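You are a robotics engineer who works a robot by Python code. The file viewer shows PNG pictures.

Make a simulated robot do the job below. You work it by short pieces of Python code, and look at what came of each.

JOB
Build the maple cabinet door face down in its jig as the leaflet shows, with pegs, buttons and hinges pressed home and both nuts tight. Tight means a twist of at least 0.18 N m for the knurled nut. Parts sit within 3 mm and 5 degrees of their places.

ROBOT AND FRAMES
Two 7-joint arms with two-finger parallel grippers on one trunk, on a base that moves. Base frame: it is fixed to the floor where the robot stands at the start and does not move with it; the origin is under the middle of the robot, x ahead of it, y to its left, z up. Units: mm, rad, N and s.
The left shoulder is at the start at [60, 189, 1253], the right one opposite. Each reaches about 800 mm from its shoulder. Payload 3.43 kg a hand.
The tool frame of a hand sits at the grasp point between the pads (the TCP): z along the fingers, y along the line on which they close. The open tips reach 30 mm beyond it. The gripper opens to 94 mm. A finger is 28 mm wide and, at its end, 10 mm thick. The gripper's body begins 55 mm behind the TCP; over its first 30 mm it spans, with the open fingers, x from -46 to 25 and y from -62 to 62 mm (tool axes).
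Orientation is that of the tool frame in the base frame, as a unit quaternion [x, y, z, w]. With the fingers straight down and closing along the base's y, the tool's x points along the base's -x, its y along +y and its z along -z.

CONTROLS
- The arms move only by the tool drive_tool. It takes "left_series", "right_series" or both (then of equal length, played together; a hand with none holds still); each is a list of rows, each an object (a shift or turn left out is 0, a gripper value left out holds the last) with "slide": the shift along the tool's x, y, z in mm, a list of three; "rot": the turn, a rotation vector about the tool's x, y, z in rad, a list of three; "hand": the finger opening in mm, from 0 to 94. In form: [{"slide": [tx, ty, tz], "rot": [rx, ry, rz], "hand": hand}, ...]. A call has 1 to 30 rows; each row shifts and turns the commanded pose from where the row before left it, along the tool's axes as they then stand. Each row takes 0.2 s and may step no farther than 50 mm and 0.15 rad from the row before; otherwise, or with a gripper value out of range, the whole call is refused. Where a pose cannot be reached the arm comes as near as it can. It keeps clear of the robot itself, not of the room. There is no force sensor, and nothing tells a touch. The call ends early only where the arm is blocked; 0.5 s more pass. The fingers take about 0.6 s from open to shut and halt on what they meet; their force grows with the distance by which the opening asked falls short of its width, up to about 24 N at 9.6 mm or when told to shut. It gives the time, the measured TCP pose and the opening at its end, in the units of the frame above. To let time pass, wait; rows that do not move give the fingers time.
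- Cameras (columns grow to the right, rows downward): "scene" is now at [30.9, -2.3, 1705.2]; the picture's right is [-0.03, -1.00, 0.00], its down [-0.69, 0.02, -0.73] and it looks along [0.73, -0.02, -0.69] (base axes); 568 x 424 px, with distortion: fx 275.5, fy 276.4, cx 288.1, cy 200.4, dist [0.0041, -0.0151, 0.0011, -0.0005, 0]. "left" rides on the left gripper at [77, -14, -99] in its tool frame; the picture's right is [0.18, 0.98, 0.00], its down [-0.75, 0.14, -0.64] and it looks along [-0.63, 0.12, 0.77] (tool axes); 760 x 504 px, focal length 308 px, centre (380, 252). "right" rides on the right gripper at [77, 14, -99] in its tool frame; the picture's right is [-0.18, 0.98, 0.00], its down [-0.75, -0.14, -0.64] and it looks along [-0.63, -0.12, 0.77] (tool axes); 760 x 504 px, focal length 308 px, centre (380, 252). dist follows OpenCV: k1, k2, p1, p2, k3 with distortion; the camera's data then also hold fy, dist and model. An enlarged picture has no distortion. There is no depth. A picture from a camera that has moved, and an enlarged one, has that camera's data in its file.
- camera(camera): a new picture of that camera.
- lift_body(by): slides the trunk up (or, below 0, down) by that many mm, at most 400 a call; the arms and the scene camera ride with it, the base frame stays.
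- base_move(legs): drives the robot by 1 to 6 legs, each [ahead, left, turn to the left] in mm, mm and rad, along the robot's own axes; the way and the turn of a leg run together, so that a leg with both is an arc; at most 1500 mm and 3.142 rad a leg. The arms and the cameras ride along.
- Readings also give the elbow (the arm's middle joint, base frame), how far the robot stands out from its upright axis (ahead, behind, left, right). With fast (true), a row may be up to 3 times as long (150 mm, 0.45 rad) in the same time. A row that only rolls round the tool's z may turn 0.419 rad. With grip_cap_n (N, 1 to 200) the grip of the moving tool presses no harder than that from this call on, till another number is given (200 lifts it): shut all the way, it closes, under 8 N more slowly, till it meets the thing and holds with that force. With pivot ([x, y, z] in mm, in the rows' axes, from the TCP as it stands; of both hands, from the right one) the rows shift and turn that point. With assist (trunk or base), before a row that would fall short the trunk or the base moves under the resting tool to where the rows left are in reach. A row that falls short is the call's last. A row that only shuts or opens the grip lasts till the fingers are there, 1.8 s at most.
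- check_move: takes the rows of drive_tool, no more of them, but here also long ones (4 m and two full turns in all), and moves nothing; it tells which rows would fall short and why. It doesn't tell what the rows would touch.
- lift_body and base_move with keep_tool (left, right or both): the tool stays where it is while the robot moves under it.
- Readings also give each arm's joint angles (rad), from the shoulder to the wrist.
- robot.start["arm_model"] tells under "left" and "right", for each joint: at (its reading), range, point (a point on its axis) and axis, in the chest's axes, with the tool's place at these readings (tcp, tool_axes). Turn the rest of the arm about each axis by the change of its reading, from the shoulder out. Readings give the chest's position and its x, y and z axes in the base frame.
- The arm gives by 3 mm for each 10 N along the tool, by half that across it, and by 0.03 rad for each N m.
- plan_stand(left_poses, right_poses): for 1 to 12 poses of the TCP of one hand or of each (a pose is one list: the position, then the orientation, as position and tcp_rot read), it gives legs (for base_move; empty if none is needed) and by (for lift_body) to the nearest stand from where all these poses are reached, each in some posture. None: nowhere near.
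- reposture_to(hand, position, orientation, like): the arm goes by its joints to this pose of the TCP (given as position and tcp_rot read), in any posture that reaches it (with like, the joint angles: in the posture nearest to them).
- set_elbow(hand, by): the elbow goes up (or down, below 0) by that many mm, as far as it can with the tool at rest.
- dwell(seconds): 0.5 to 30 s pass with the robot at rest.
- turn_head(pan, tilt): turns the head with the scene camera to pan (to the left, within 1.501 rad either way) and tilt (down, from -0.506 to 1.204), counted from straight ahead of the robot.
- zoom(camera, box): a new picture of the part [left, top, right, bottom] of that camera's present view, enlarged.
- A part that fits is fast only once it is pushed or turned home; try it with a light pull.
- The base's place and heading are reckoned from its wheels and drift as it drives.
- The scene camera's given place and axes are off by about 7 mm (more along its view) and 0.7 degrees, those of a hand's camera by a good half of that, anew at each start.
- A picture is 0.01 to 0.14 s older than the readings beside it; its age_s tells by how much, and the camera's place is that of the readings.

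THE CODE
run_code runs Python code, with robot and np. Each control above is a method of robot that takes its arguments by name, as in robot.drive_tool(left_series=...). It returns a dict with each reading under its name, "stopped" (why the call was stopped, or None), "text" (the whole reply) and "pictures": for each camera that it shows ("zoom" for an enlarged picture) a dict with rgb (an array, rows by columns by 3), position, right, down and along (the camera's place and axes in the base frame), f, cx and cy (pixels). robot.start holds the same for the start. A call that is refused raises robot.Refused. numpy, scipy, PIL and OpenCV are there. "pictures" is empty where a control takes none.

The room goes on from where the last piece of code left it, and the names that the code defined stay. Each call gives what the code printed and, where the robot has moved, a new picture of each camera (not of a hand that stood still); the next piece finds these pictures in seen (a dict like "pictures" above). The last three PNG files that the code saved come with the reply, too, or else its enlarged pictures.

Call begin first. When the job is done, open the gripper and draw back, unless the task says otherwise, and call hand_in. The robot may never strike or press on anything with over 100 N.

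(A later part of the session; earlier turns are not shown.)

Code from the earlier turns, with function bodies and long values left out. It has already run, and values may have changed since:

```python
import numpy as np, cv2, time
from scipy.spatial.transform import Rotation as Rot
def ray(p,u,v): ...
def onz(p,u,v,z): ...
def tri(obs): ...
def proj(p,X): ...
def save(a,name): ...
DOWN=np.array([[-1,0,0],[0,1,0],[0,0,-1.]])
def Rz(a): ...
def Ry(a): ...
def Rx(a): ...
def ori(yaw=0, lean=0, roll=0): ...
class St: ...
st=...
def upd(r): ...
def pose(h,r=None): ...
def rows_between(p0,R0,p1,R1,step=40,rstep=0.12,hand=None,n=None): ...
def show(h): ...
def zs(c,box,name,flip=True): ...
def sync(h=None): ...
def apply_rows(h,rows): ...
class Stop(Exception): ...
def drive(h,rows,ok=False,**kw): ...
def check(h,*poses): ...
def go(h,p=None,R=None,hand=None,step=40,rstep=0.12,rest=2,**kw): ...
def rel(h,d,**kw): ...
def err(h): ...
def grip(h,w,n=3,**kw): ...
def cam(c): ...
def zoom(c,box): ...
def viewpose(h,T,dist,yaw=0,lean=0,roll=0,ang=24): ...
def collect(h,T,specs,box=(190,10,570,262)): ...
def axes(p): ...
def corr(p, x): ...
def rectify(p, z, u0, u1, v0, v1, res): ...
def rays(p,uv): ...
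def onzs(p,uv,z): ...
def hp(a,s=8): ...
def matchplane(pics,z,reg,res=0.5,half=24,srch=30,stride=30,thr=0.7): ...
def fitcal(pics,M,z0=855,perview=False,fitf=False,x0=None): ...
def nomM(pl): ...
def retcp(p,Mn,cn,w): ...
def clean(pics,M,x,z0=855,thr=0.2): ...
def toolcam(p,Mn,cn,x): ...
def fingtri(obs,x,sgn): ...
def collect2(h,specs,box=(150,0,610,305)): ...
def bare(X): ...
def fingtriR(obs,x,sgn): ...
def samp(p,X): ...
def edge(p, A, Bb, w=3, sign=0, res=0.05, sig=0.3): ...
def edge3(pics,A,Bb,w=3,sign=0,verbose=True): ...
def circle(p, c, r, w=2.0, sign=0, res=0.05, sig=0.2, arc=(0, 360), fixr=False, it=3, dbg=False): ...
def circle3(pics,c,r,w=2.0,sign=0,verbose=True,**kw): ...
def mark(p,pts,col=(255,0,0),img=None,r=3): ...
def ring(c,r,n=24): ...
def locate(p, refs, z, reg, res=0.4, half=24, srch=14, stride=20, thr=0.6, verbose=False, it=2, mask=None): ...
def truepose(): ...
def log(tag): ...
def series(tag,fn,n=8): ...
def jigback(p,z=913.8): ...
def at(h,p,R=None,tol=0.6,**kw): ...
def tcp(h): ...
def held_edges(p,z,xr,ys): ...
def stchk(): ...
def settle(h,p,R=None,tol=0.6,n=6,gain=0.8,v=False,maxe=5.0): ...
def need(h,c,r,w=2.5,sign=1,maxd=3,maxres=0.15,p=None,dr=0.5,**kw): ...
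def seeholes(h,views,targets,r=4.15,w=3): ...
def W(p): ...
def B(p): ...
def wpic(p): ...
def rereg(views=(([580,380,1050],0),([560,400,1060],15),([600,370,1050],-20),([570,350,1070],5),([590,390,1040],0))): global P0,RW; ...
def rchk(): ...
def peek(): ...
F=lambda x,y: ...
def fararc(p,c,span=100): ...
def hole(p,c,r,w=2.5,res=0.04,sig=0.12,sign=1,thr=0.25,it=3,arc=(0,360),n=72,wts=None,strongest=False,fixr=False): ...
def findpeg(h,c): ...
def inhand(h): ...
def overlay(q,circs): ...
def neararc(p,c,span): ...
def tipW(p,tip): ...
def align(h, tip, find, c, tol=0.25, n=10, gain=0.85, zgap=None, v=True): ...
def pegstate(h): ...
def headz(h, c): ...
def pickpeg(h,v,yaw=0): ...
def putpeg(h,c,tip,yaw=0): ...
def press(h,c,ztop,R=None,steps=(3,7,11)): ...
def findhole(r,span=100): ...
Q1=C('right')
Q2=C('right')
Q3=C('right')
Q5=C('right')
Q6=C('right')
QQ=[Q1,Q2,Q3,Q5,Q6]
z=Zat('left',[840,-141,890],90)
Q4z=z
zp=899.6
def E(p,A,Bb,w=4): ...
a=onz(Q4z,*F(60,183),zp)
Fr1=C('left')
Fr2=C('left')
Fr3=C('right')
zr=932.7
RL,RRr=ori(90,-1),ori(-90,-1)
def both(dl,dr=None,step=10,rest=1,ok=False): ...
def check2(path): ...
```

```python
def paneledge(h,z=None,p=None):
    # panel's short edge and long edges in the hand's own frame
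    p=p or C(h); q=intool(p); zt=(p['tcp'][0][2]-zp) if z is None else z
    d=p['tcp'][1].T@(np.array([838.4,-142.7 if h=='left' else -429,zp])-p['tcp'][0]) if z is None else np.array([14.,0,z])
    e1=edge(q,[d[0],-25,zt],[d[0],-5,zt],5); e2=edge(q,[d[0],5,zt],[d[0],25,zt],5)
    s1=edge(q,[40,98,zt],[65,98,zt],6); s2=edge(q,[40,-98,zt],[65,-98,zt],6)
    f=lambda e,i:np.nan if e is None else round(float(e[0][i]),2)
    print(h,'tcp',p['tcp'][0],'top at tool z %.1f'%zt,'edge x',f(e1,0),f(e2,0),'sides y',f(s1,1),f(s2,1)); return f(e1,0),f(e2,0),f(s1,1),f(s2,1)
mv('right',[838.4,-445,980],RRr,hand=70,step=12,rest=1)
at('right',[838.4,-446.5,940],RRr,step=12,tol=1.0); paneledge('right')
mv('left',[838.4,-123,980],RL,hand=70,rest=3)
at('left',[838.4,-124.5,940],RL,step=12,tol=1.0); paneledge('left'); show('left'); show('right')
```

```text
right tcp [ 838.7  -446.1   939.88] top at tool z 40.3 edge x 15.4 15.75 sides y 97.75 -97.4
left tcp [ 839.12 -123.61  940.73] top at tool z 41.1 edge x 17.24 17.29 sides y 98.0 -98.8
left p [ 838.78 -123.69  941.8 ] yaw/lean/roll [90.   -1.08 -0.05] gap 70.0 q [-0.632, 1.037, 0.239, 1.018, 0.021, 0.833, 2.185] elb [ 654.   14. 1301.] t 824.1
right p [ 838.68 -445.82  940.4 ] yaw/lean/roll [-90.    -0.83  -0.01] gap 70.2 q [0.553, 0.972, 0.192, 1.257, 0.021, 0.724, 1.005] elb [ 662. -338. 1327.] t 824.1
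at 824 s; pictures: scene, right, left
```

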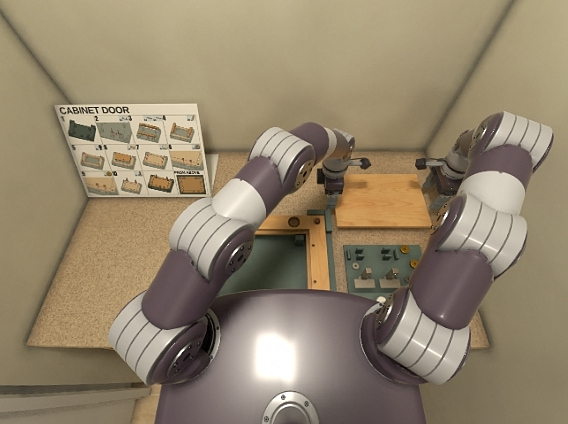

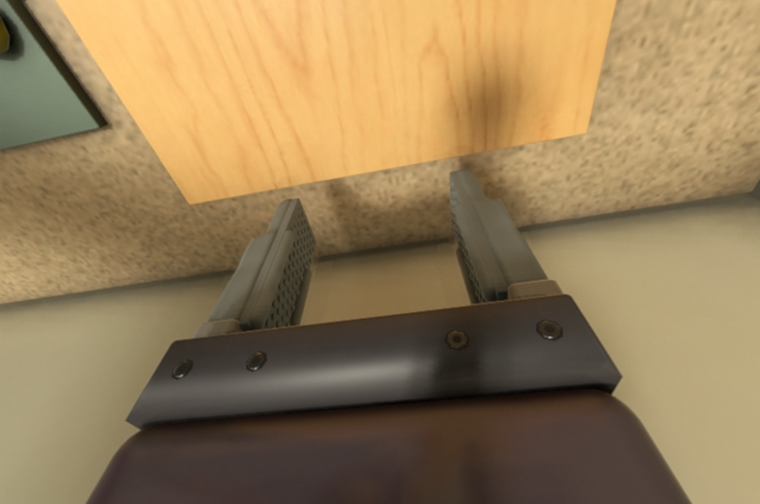

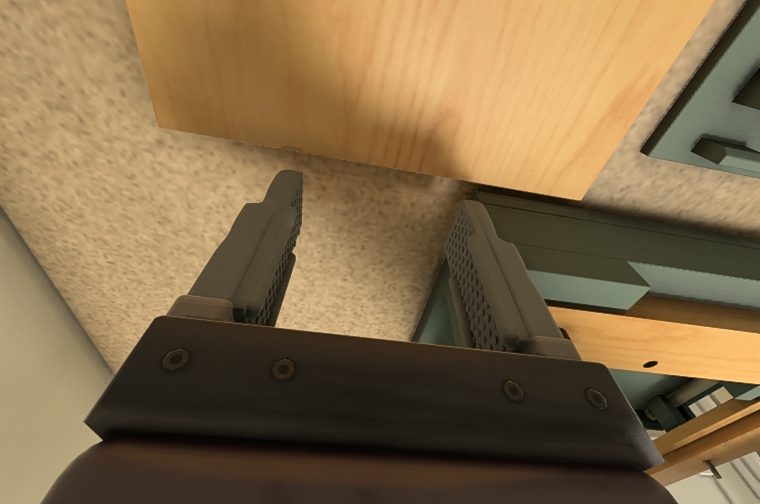

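```python
both([0,0.5,-6],[0,-2.3,-6],step=6)
tl,tr=tcp('left'),tcp('right')
both([838.6-tl[0],-123.5-tl[1],924.2-tl[2]],[838.6-tr[0],-448-tr[1],924.2-tr[2]],step=4)
paneledge('left');paneledge('right')
print(check2([[0,0,62],[-30,100,8],[-70,275,0]]))
```

```text
left tcp [ 837.1  -123.32  922.91] top at tool z 23.3 edge x 18.14 18.24 sides y 103.9 -98.5
right tcp [ 837.72 -446.22  924.41] top at tool z 24.8 edge x 16.85 17.15 sides y 98.6 -95.45
every row is in reach
at 826 s; pictures: scene, right, left
```

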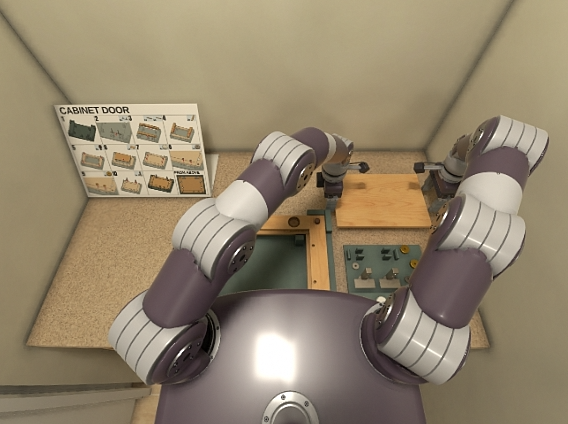

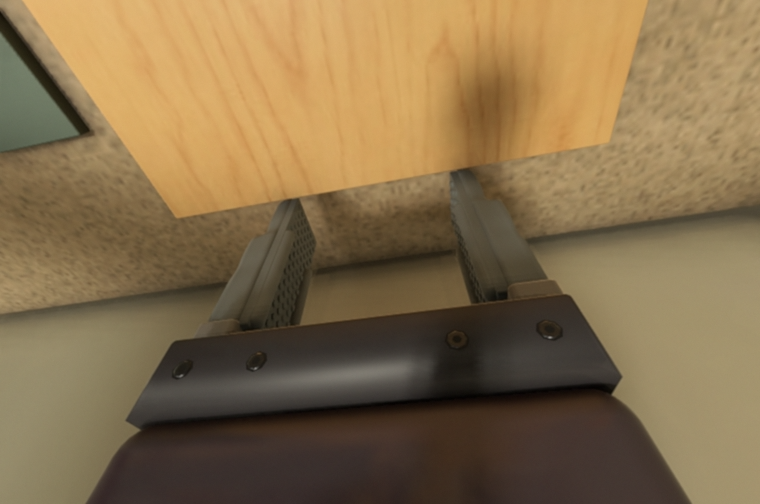

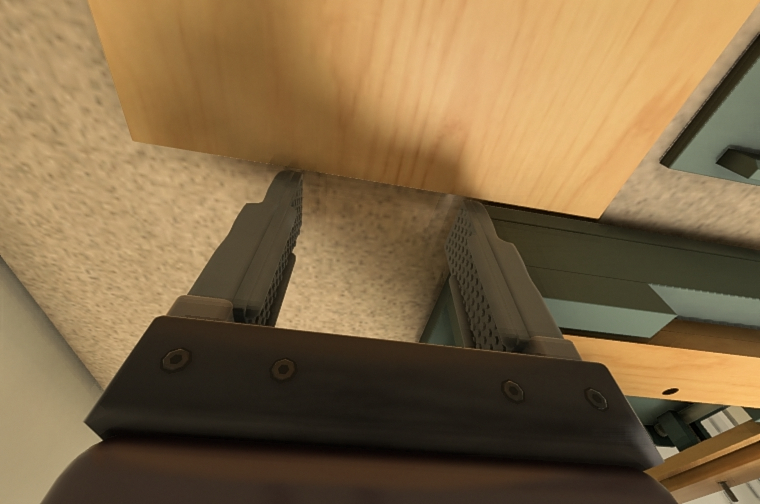

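```python
both([1,-4.2,1.0],[0.5,3.0,0],step=3,rest=0)
both([0,-4.2,0],[0,4.2,0],step=2,rest=1)
pl,pr=C('left'),C('right'); zl=pl['tcp'][0][2]-zp; zr_=pr['tcp'][0][2]-zp
def pstate():
    a=paneledge('left',zl); b=paneledge('right',zr_); print('  hands apart %.1f'%(pose('left')[0][1]-pose('right')[0][1])); return a,b
pstate(); show('left'); show('right')
both([0,0,7],step=2.5,rest=1); pstate()
```

```text
left tcp [ 837.8  -128.22  922.88] top at tool z 23.3 edge x 14.1 14.2 sides y 103.75 -98.85
right tcp [ 838.24 -444.05  926.13] top at tool z 26.5 edge x 14.4 14.8 sides y 98.0 -97.25
  hands apart 314.9
left p [ 838.2  -128.61  923.5 ] yaw/lean/roll [90.25 -0.29  0.22] gap 70.0 q [-0.641, 1.1, 0.227, 0.97, 0.009, 0.841, 2.204] elb [ 657.    8. 1283.] t 827.6
right p [ 837.86 -443.47  927.  ] yaw/lean/roll [-89.75  -0.1    0.35] gap 70.2 q [0.546, 0.99, 0.206, 1.253, 0.007, 0.686, 1.019] elb [ 668. -341. 1320.] t 827.6
left tcp [ 840.5  -128.52  929.56] top at tool z 23.3 edge x 14.75 14.65 sides y 100.8 -98.95
right tcp [ 839.74 -443.47  932.51] top at tool z 26.5 edge x 14.45 14.8 sides y 98.05 -97.45
  hands apart 313.5
at 829 s; pictures: scene, right, left
```

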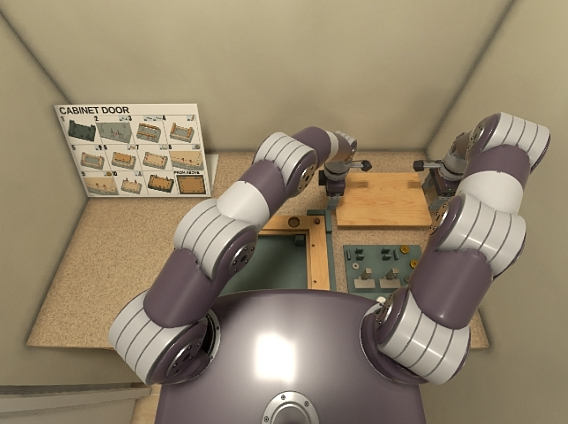

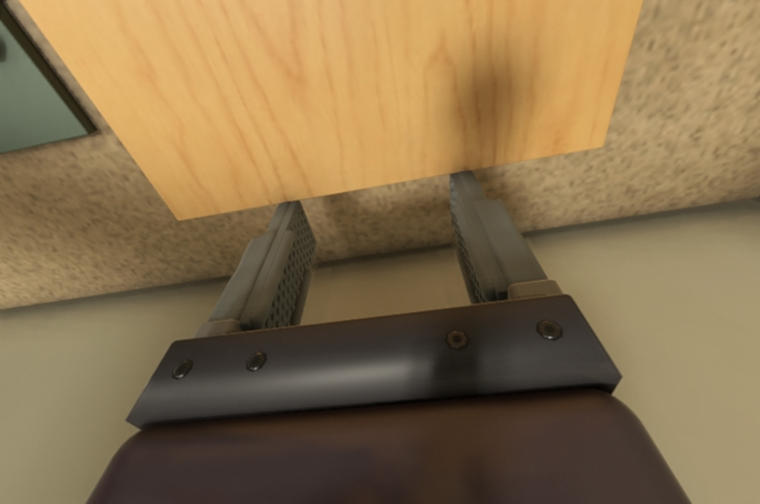

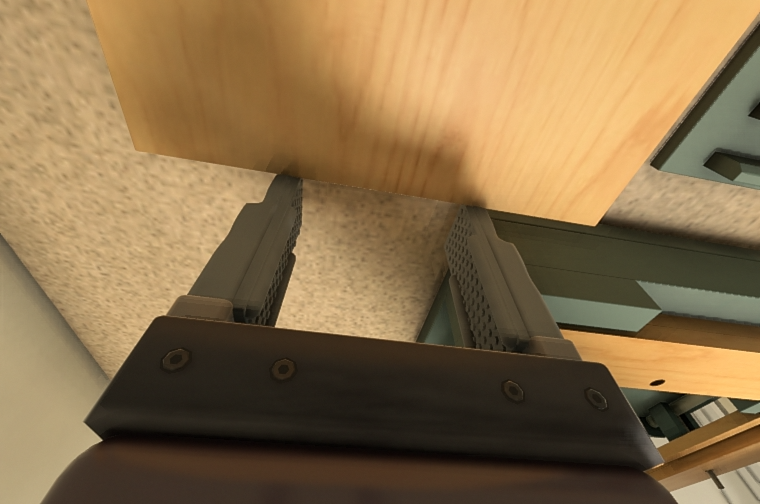

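```python
both([0,0,-7],step=2.5,rest=1)
both([0,5.5,0],[0,-5.5,0],step=3,rest=1)
for k in range(3):
    tl,tr=tcp('left'),tcp('right'); dl,dr=922.9-tl[2],922.9-tr[2]; print(tl,tr)
    if max(abs(dl),abs(dr))<0.7: break
    both([838.6-tl[0],0,dl],[838.6-tr[0],0,dr],rest=1)
a=paneledge('left'); b=paneledge('right')
gl=(a[0]+a[1])/2-14; gr=(b[0]+b[1])/2-14; print(gl,gr)
both([0,-(gl+4.8),0],[0,gr+4.8,0],step=4,rest=1)
pl,pr=C('left'),C('right'); zl=pl['tcp'][0][2]-zp; zr_=pr['tcp'][0][2]-zp
pstate()
both([0,0,7],step=2.5,rest=1); pstate()
```

```text
[ 839.65 -127.02  924.43] [ 836.6  -445.76  926.15]
[ 839.34 -126.44  924.11] [ 839.81 -445.48  922.1 ]
[ 839.03 -127.02  922.29] [ 839.03 -445.64  922.17]
left tcp [ 838.58 -126.56  923.53] top at tool z 23.9 edge x 14.69 14.74 sides y 104.0 -99.85
right tcp [ 838.93 -446.42  923.18] top at tool z 23.6 edge x 16.97 17.22 sides y 97.3 -96.5
0.7149999999999999 3.094999999999999
left tcp [ 837.25 -127.3   920.88] top at tool z 21.3 edge x 14.15 14.25 sides y 102.65 -101.3
right tcp [ 838.75 -443.54  924.15] top at tool z 24.5 edge x 14.25 14.6 sides y 97.6 -98.4
  hands apart 316.3
left tcp [ 836.14 -128.13  926.81] top at tool z 21.3 edge x 14.75 14.7 sides y 97.7 -101.6
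right tcp [ 839.38 -443.36  930.53] top at tool z 24.5 edge x 14.2 14.6 sides y 97.65 -98.55
  hands apart 315.7
at 834 s; pictures: scene, left
```

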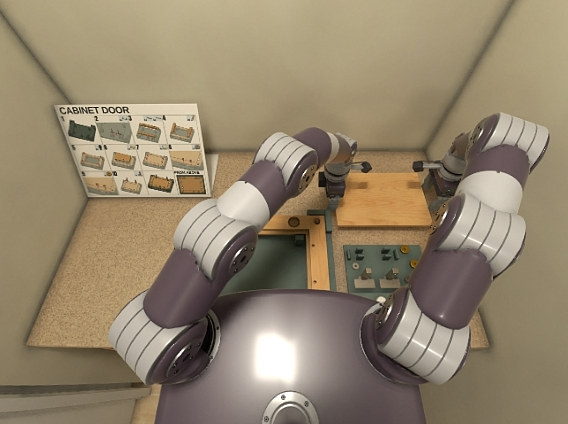

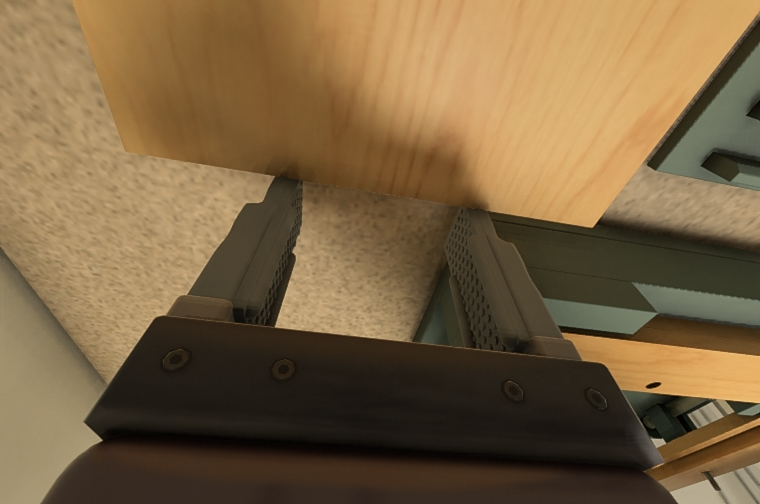

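```python
for k in range(2):
    both([0,0,8],step=2,rest=0); both([6,6,0],step=1.5,rest=0); both([-6,-6,-8],step=2,rest=1); pstate()
```

```text
left tcp [ 835.99 -126.37  927.69] top at tool z 21.3 edge x 14.65 14.7 sides y 97.45 -101.6
right tcp [ 838.56 -443.11  930.21] top at tool z 24.5 edge x 14.25 14.6 sides y 97.65 -98.55
  hands apart 316.8
left tcp [ 837.35 -128.29  925.73] top at tool z 21.3 edge x 14.65 14.7 sides y 98.8 -101.6
right tcp [ 838.38 -443.33  930.95] top at tool z 24.5 edge x 14.25 14.6 sides y 97.55 -98.3
  hands apart 314.4
at 842 s; pictures: scene
```

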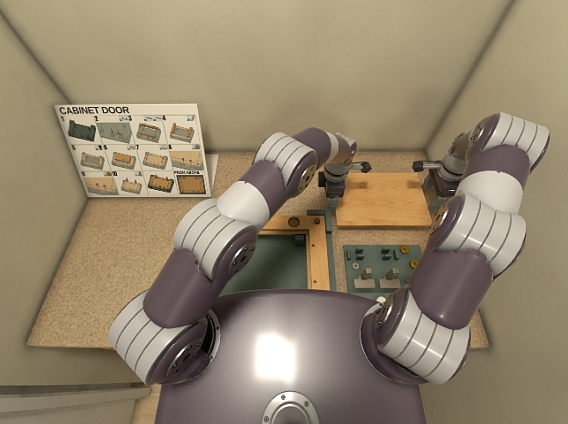

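```python
def sq():
    a,b=pstate(); o=[]
    for h in ('left','right'):
        e=Rot.from_matrix(pose(h)[1]@DOWN.T).as_euler('ZYX',degrees=True); o.append((round(-e[1],2),st.last[h+'_joint angles'][5]))
    print('  lean,q6',o)
    if abs(a[0]-14.7)>0.8 or abs(b[0]-14.25)>0.8: raise Stop('panel slips')
both([0,0,58],step=7); sq()
both([-15,60,6],step=7); sq()
both([-30,100,4],step=9); sq()
both([-30,110,0],step=9); sq()
```

```text
left tcp [ 836.03 -126.66  985.41] top at tool z 21.3 edge x 14.5 14.25 sides y 95.6 -101.55
right tcp [ 839.3  -442.64  988.55] top at tool z 24.5 edge x 14.25 14.4 sides y 97.6 -98.55
  hands apart 316.2
  lean,q6 [(np.float64(-0.01), 0.929), (np.float64(0.06), 0.785)]
left tcp [823.24 -67.7  991.18] top at tool z 21.3 edge x 14.5 14.2 sides y 95.55 -101.3
right tcp [ 824.81 -382.52  993.34] top at tool z 24.5 edge x 14.3 14.3 sides y 97.8 -98.9
  hands apart 313.7
  lean,q6 [(np.float64(0.06), 0.791), (np.float64(0.28), 0.67)]
left tcp [789.92  33.57 996.16] top at tool z 21.3 edge x 14.5 14.15 sides y 95.75 -101.15
right tcp [ 792.85 -282.35  997.72] top at tool z 24.5 edge x 14.3 14.15 sides y 97.9 -98.8
  hands apart 316.1
  lean,q6 [(np.float64(0.03), 0.597), (np.float64(0.19), 0.522)]
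left tcp [761.56 145.79 998.25] top at tool z 21.3 edge x 14.1 14.2 sides y 95.5 -101.05
right tcp [ 763.98 -170.57  996.54] top at tool z 24.5 edge x 14.35 13.95 sides y 98.35 -99.1
  hands apart 316.1
  lean,q6 [(np.float64(0.19), 0.471), (np.float64(0.51), 0.431)]
at 853 s; pictures: scene, right, left
```

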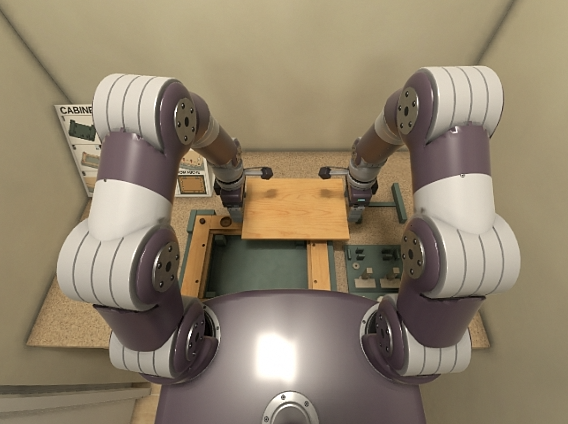

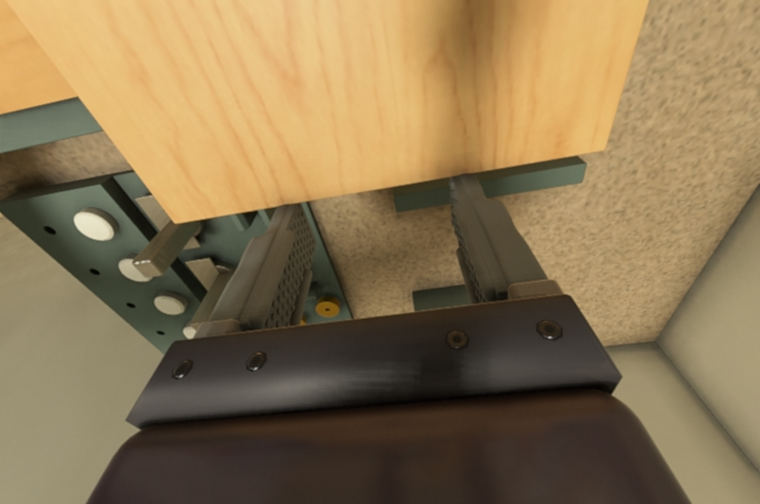

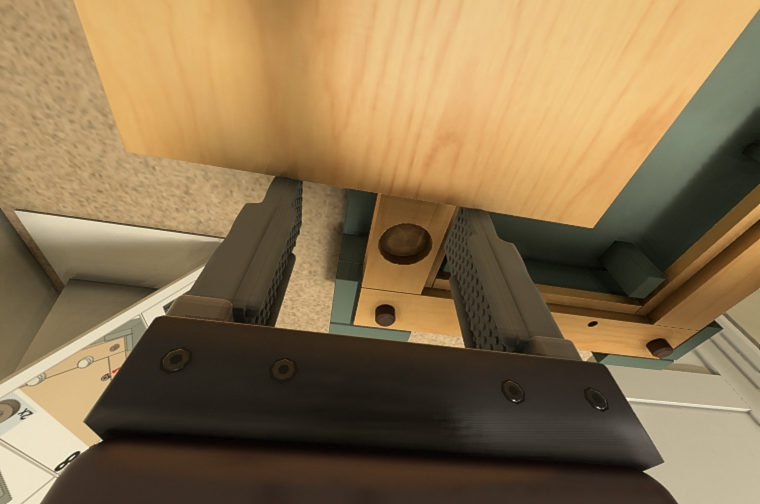

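```python
t=check2([[-60,101,0],[-88,0,0],[0,0,-38]]); print(t)
if t.startswith('every'):
    both([-60,101,0],step=9); sq()
    both([-88,0,-8],step=8); sq(); show('left'); show('right')
```

```text
every row is in reach
left tcp [703.26 243.94 995.71] top at tool z 21.3 edge x 17.55 17.45 sides y 92.05 -96.95
right tcp [702.3  -71.37 994.8 ] top at tool z 24.5 edge x 14.05 14.05 sides y 97.85 -98.6
  hands apart 314.4
  lean,q6 [(np.float64(-0.16), 0.326), (np.float64(0.48), 0.326)]
Traceback (most recent call last):
  File "code118", line 4, in <module>
    both([-60,101,0],step=9); sq()
                              ~~^^
  File "code117", line 7, in sq
    if abs(a[0]-14.7)>0.8 or abs(b[0]-14.25)>0.8: raise Stop('panel slips')
                                                  ^^^^^^^^^^^^^^^^^^^^^^^^^
Stop: panel slips
at 856 s; pictures: scene, right, left
```

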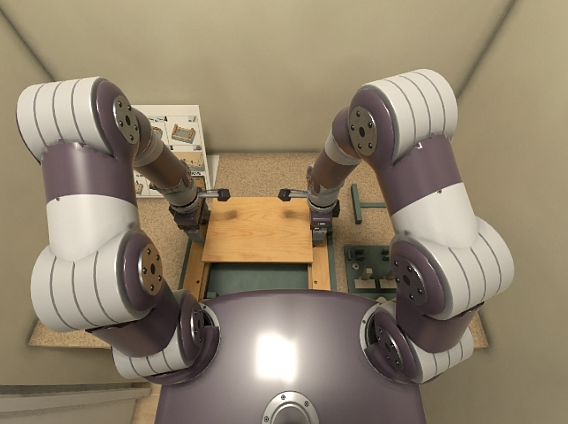

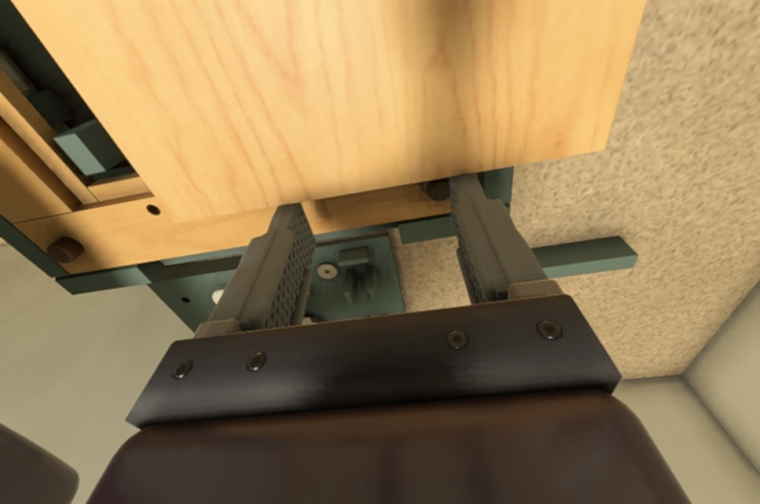

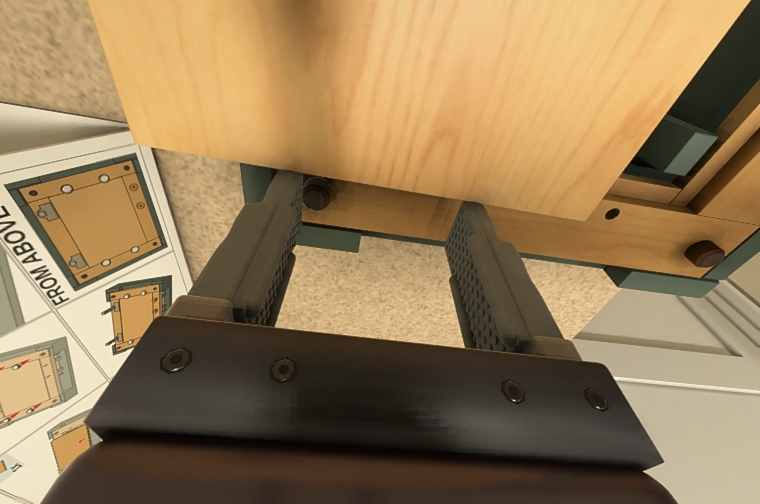

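```python
def hold():
    o=[]
    for h,z0,x0 in (('left',zl,14.15),('right',zr_,14.1)):
        p=C(h); q=intool(p); e=[edge(q,[16,a,z0],[16,b,z0],5) for a,b in ((-25,-5),(5,25))]
        cx,cz=q['position'][0],q['position'][2]
        o.append([round(float(cz+(z0-cz)*(cx-x0)/(cx-k[0][0])),1) for k in e]); 
        print(' ',h,p['tcp'][0],'panel top at tool z',o[-1],'lean %.2f'%-Rot.from_matrix(p['tcp'][1]@DOWN.T).as_euler('ZYX',degrees=True)[1])
    return o
both([0,0,-12],step=3); hold()
both([-22,0,0],step=3); hold()
both([-22,0,-2],step=3); hold()
```

```text
left [702.45 244.64 984.82] panel top at tool z [27.7, 27.5] lean -0.33
  right [702.73 -71.21 984.65] panel top at tool z [24.4, 24.4] lean 0.29
  left [680.68 243.94 984.2 ] panel top at tool z [27.8, 27.6] lean -0.25
  right [680.95 -72.02 985.  ] panel top at tool z [24.4, 24.4] lean 0.38
  left [659.36 244.15 982.79] panel top at tool z [27.9, 27.6] lean -0.24
  right [658.61 -70.73 981.36] panel top at tool z [24.4, 24.4] lean 0.46
at 861 s; pictures: scene, right, left
```

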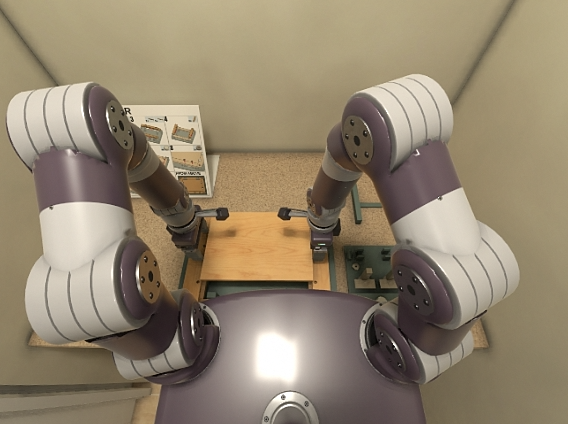

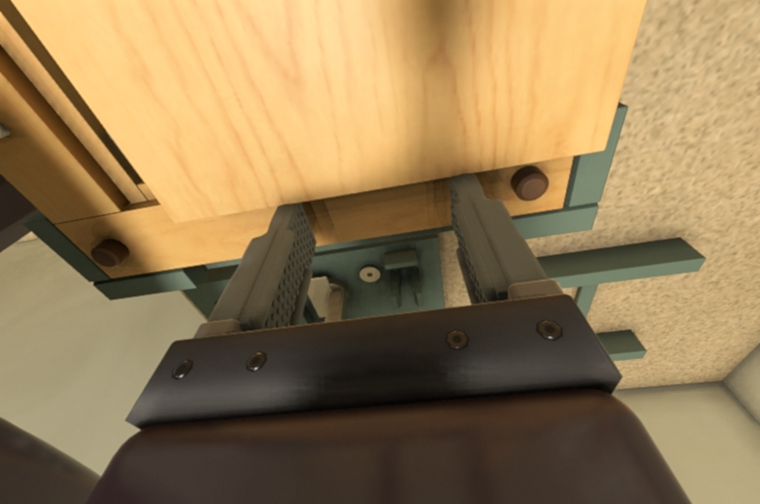

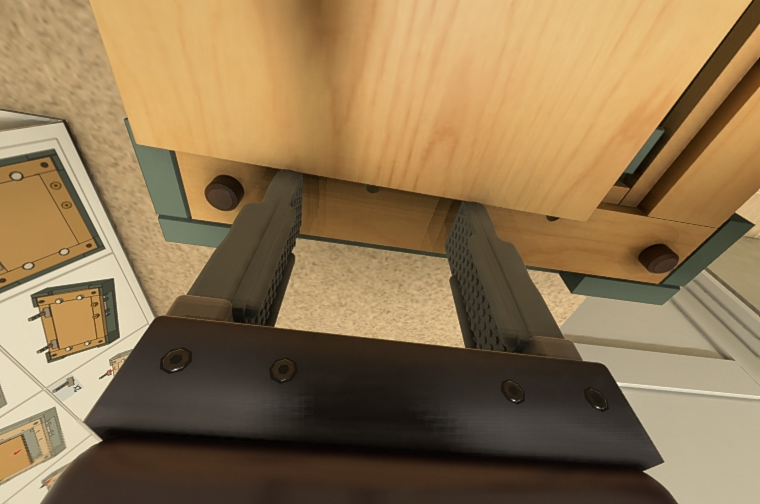

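```python
both([-8,1.5,-7],step=3); o=hold()
both([-20,0,0],step=3); o=hold()
both([-17,0,0],step=3); o=hold()
def corners():
    out={}
    for h,zz,uv in (('left',np.mean(o[0]),[(136,146),(587,219)]),('right',np.mean(o[1]),[(606,150),(175,221)])):
        p=C(h); q=intool(p); t,R=p['tcp']
        cs=[t+R@onz(q,*k,zz) for k in uv]
        pg=[]
        for c in ([735.8,258 if h=='left' else -79],[490,257.5 if h=='left' else -79]):
            e=hole(p,c+[941.9],8,w=4,arc=fararc(p,c,80),sign=1,strongest=True,fixr=True); pg.append(None if e is None else (e[0][:2],round(e[2],2)))
        ro=edge(p,[595,280.5 if h=='left' else -102,932.7],[630,280.5 if h=='left' else -102,932.7],4)
        print(h,'back corner',cs[0],'front corner',cs[1],'pegs',pg,'rail outer',ro[0][1].round(1)); out[h]=cs
    return out
cs=corners()
```

```text
left [649.43 246.38 973.81] panel top at tool z [28.0, 27.6] lean -0.30
  right [649.5  -70.53 975.12] panel top at tool z [24.3, 24.4] lean 0.33
  left [630.6  245.82 973.88] panel top at tool z [27.9, 27.6] lean -0.53
  right [629.87 -70.07 973.32] panel top at tool z [24.3, 24.4] lean 0.05
  left [611.17 245.61 975.48] panel top at tool z [28.1, 27.7] lean -0.36
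  right [611.29 -70.94 973.43] panel top at tool z [24.3, 24.4] lean 0.05
left back corner [712.67 231.12 948.27] front corner [514.56 231.03 947.1 ] pegs [(array([736.96, 257.62]), 0.09), (array([487.38, 258.2 ]), 0.14)] rail outer 283.0
right back corner [709.87 -57.33 948.58] front corner [514.24 -54.95 949.54] pegs [(array([735.18, -79.62]), 0.11), (array([488.87, -80.34]), 0.18)] rail outer -102.7
at 865 s; pictures: scene, right, left
```

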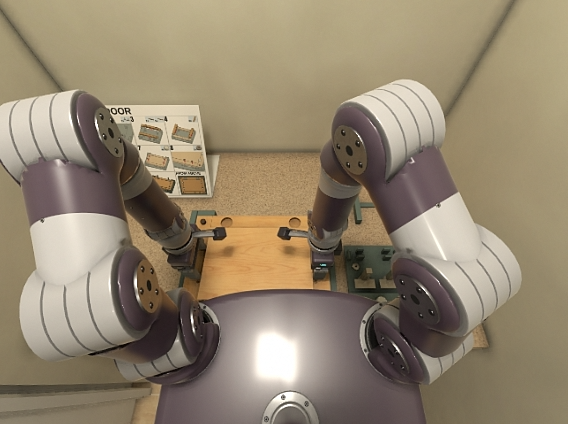

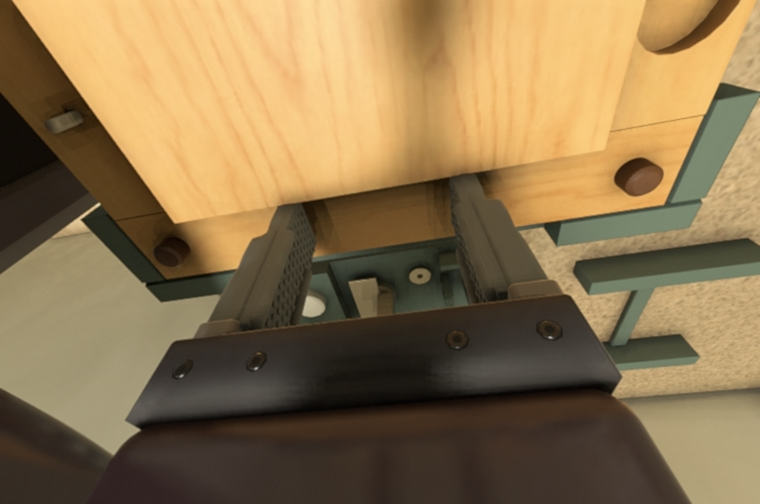

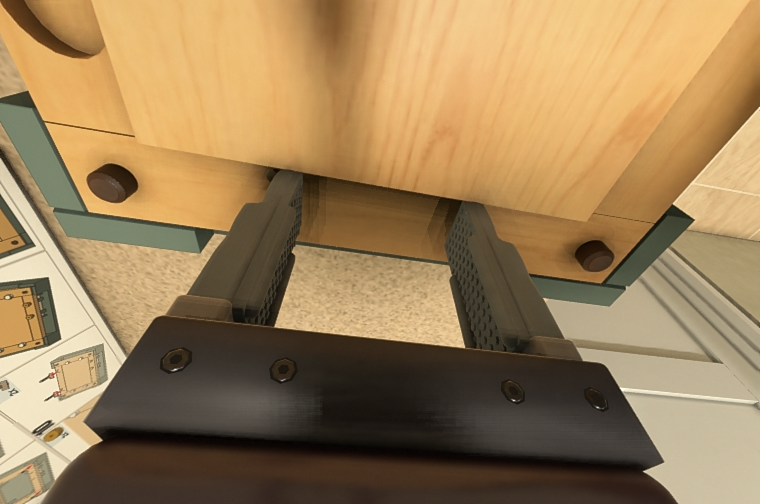

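```python
both([-1.3,1.4,-4.5],[0,1.4,-3.5],step=2.5); o=hold(); cs=corners()
tl,tr=tcp('left'),tcp('right')
both([0,0,964.2-tl[2]],[0,0,964.0-tr[2]],step=2); o=hold(); cs=corners()
```

```text
left [610.   247.26 970.03] panel top at tool z [28.2, 27.8] lean -0.41
  right [611.51 -69.58 969.53] panel top at tool z [24.3, 24.4] lean 0.11
left back corner [711.58 232.86 942.73] front corner [513.3  232.66 941.56] pegs [(array([736.72, 256.88]), 0.11), (array([487.92, 257.04]), 0.22)] rail outer 282.0
right back corner [710.06 -56.04 944.51] front corner [514.44 -53.58 945.78] pegs [(array([736.24, -80.16]), 0.13), (array([489.31, -79.3 ]), 0.19)] rail outer -103.0
  left [610.86 246.51 965.21] panel top at tool z [27.9, 27.8] lean -0.27
  right [610.46 -68.68 964.89] panel top at tool z [23.3, 24.2] lean -0.02
left back corner [712.11 230.56 938.06] front corner [514.1  233.37 936.82] pegs [(array([737.77, 257.8 ]), 0.09), (array([487.59, 258.72]), 0.17)] rail outer 282.0
right back corner [708.68 -54.57 940.88] front corner [513.99 -52.52 941.39] pegs [(array([736.5 , -79.36]), 0.16), (array([487.85, -79.1 ]), 0.16)] rail outer -102.5
at 867 s; pictures: scene, right, left
```

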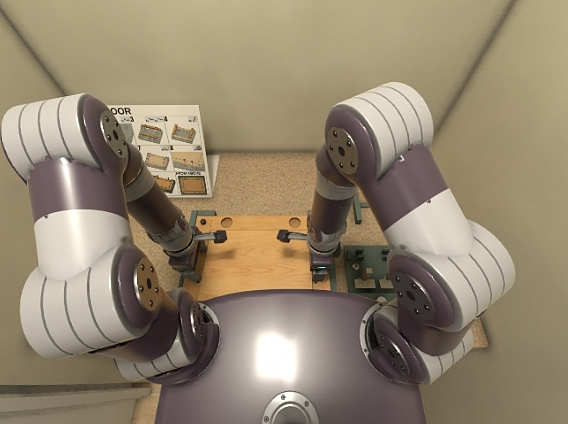

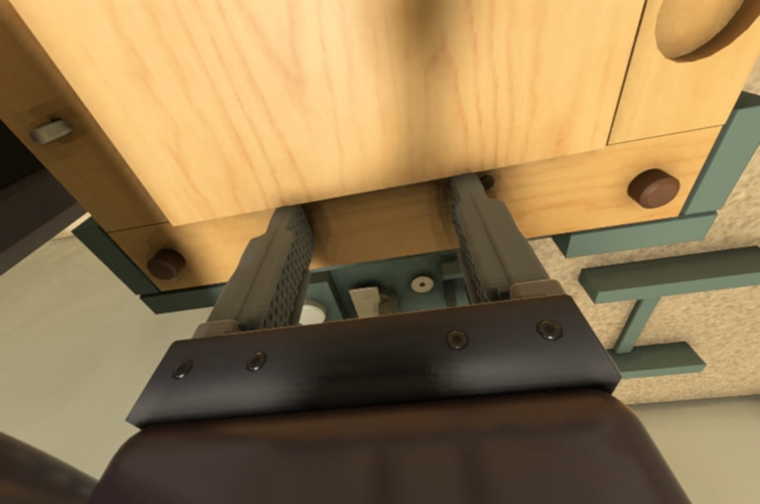

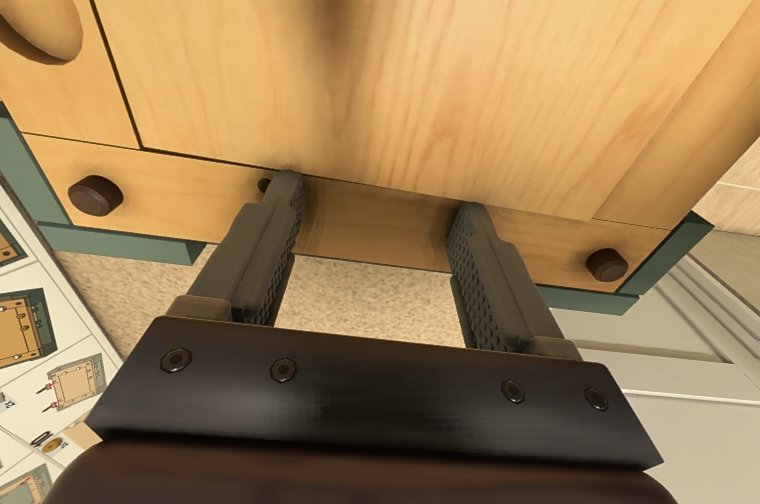

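```python
pl,pr=C('left'),C('right')
save(np.hstack([top(pl,932.7,680,750,180,270,0.15,5),top(pr,932.7,680,750,-90,0,0.15,5)]),'a.png')
save(np.hstack([top(pl,932.7,470,540,180,270,0.15,5),top(pr,932.7,470,540,-90,0,0.15,5)]),'b.png')
print(pl['position'],pr['position'])
```

```text
[ 623.12  169.12 1058.96] [ 626.95   10.4  1065.17]
at 867 s; pictures: a.png, b.png
```

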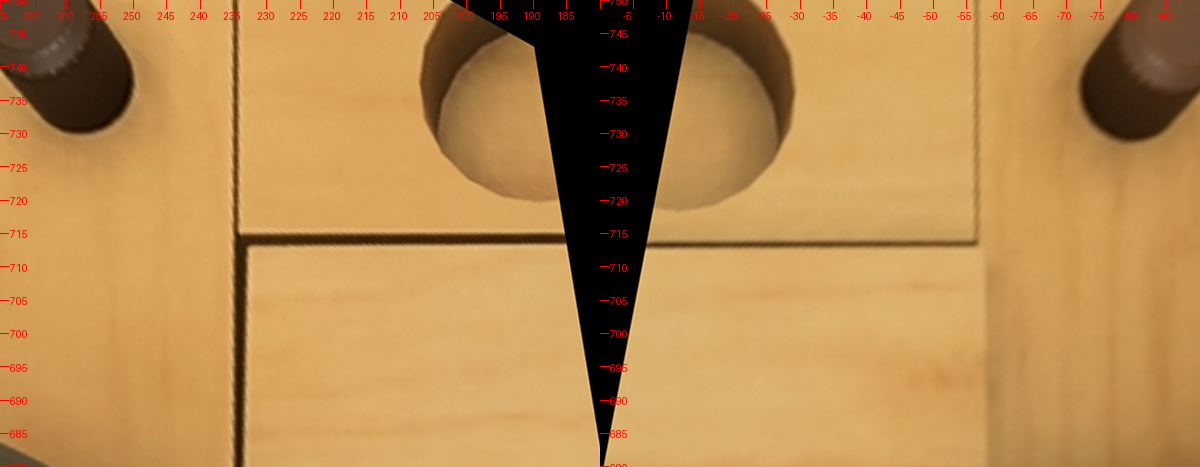

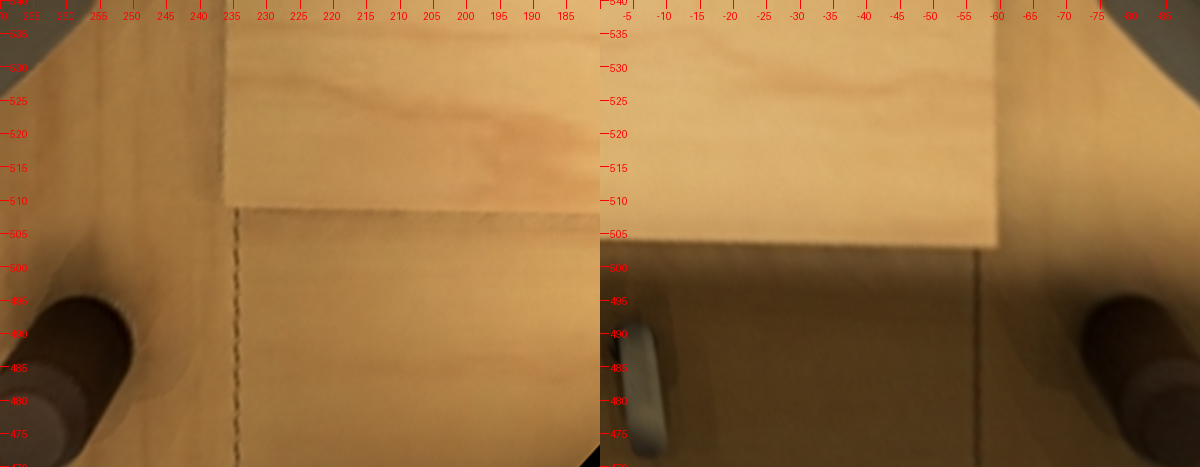

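```python
both([0.7,0,0],[2.2,0,0],step=1.2); o=hold()
both([0,3.0,0],[0,-3.0,0],step=1,rest=0)
both([0,4.0,0],[0,-4.0,0],step=1,rest=1)
both([0,0,25],step=8)
pl,pr=C('left'),C('right')
save(np.hstack([top(pl,932.7,480,750,150,290,0.3,10),top(pr,932.7,480,750,-110,30,0.3,10)]),'a.png')
```

```text
left [610.44 246.53 964.73] panel top at tool z [27.5, 27.8] lean -0.41
  right [610.74 -68.6  964.33] panel top at tool z [23.4, 24.2] lean -0.01
at 872 s; pictures: scene, right, left, a.png
```

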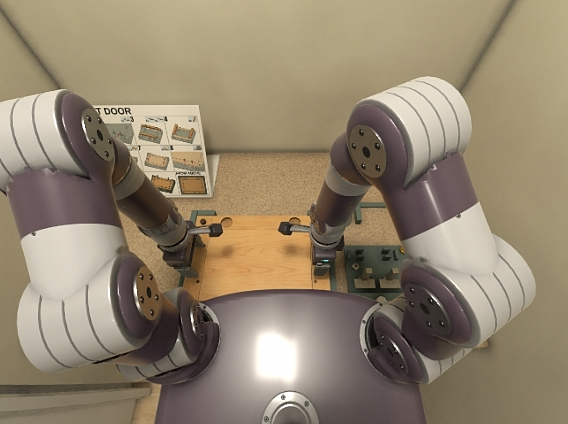

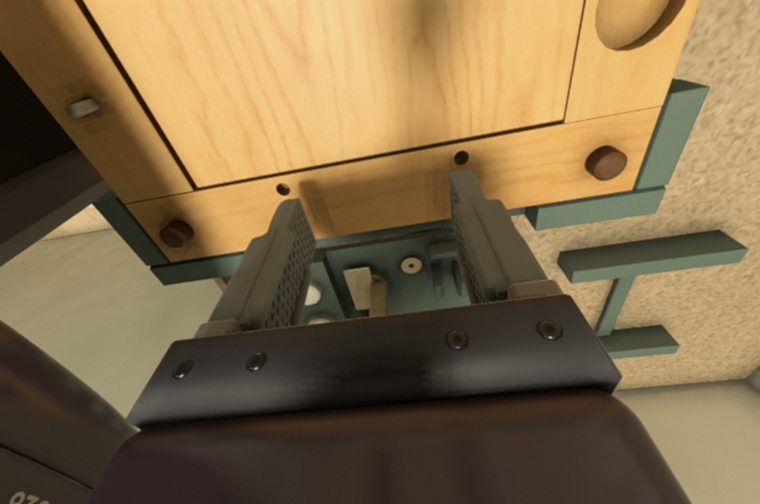

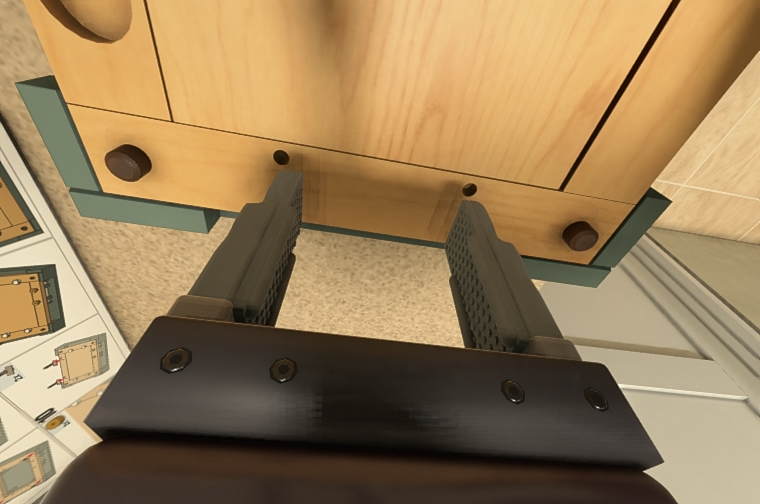

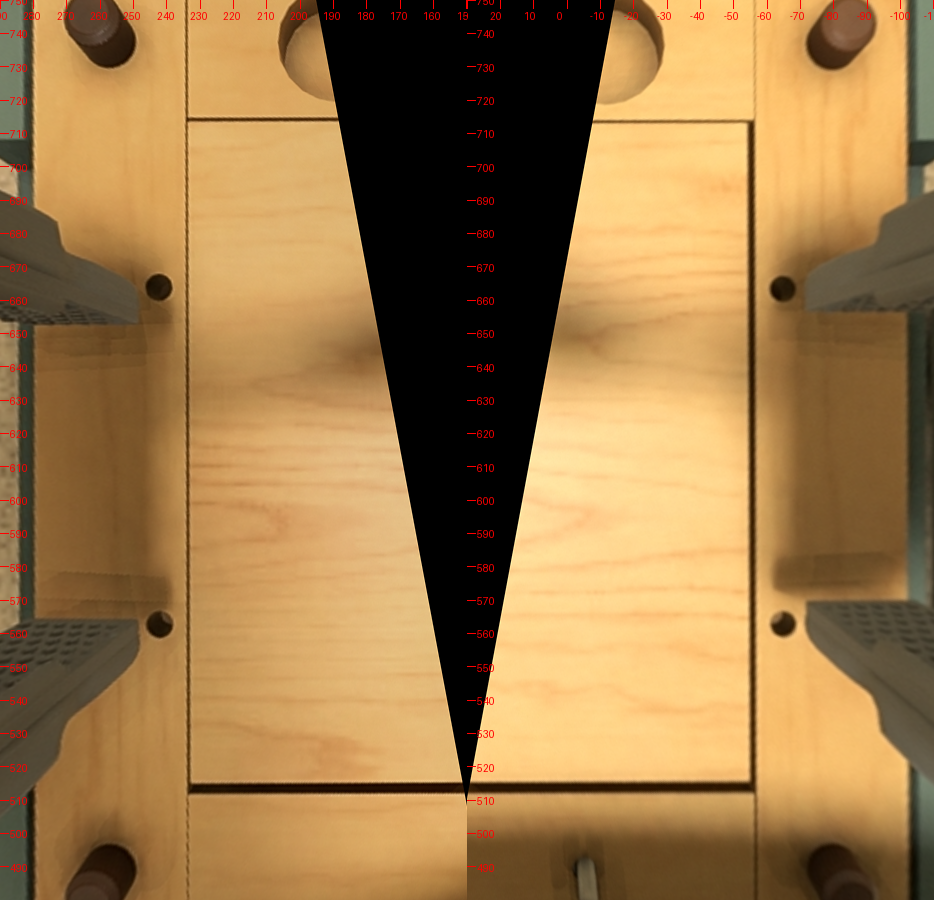

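```python
sync(); both([30,20,70],[30,-60,70],step=25,rest=0)
mv('left',[700,300,1060],ori(0,0),hand=94,rest=0); mv('right',[700,-220,1060],ori(0,0),hand=94,rest=0)
r=upd(robot.base_move(legs=[[-190,0,0]])); print(r['stopped'],r['robot x, y, heading'],W(r['chest position'])); sync()
rereg()
BV=[]
for p,o in [([540,-260,990],(0,0)),([530,-250,990],(-90,0)),([530,-270,990],(60,0)),([560,-240,1010],(0,0))]:
    mv('right',p,ori(*o),rest=4); BV.append(Z('right',(190,10,570,262)))
for v in (-192,-241.7,-291.6,-341.4):
    print(v,end=' '); circle3(BV,[523,v,890.6],14.1,2.5,sign=-1)
save(top(BV[0],890.6,495,550,-365,-170,0.2,10),'a.png')
```

```text
None [151.2, 50.4, 0.372] [ 164.17   -0.   1211.  ]
shift [ 2.67 -0.41  0.15] [0.24 0.46 0.32] turn [ 0.03 -0.06 -0.2 ] [0.04 0.06 0.02]
-192 centre [ 522.77 -191.07  889.52] dia 28.05 n 4 res 0.32
-241.7 centre [ 522.93 -240.93  889.37] dia 28.13 n 4 res 0.35
-291.6 centre [ 523.11 -290.88  889.42] dia 28.25 n 4 res 0.34
-341.4 centre [ 523.34 -340.32  890.03] dia 28.20 n 3 res 0.36
at 902 s; pictures: scene, right, left, a.png
```

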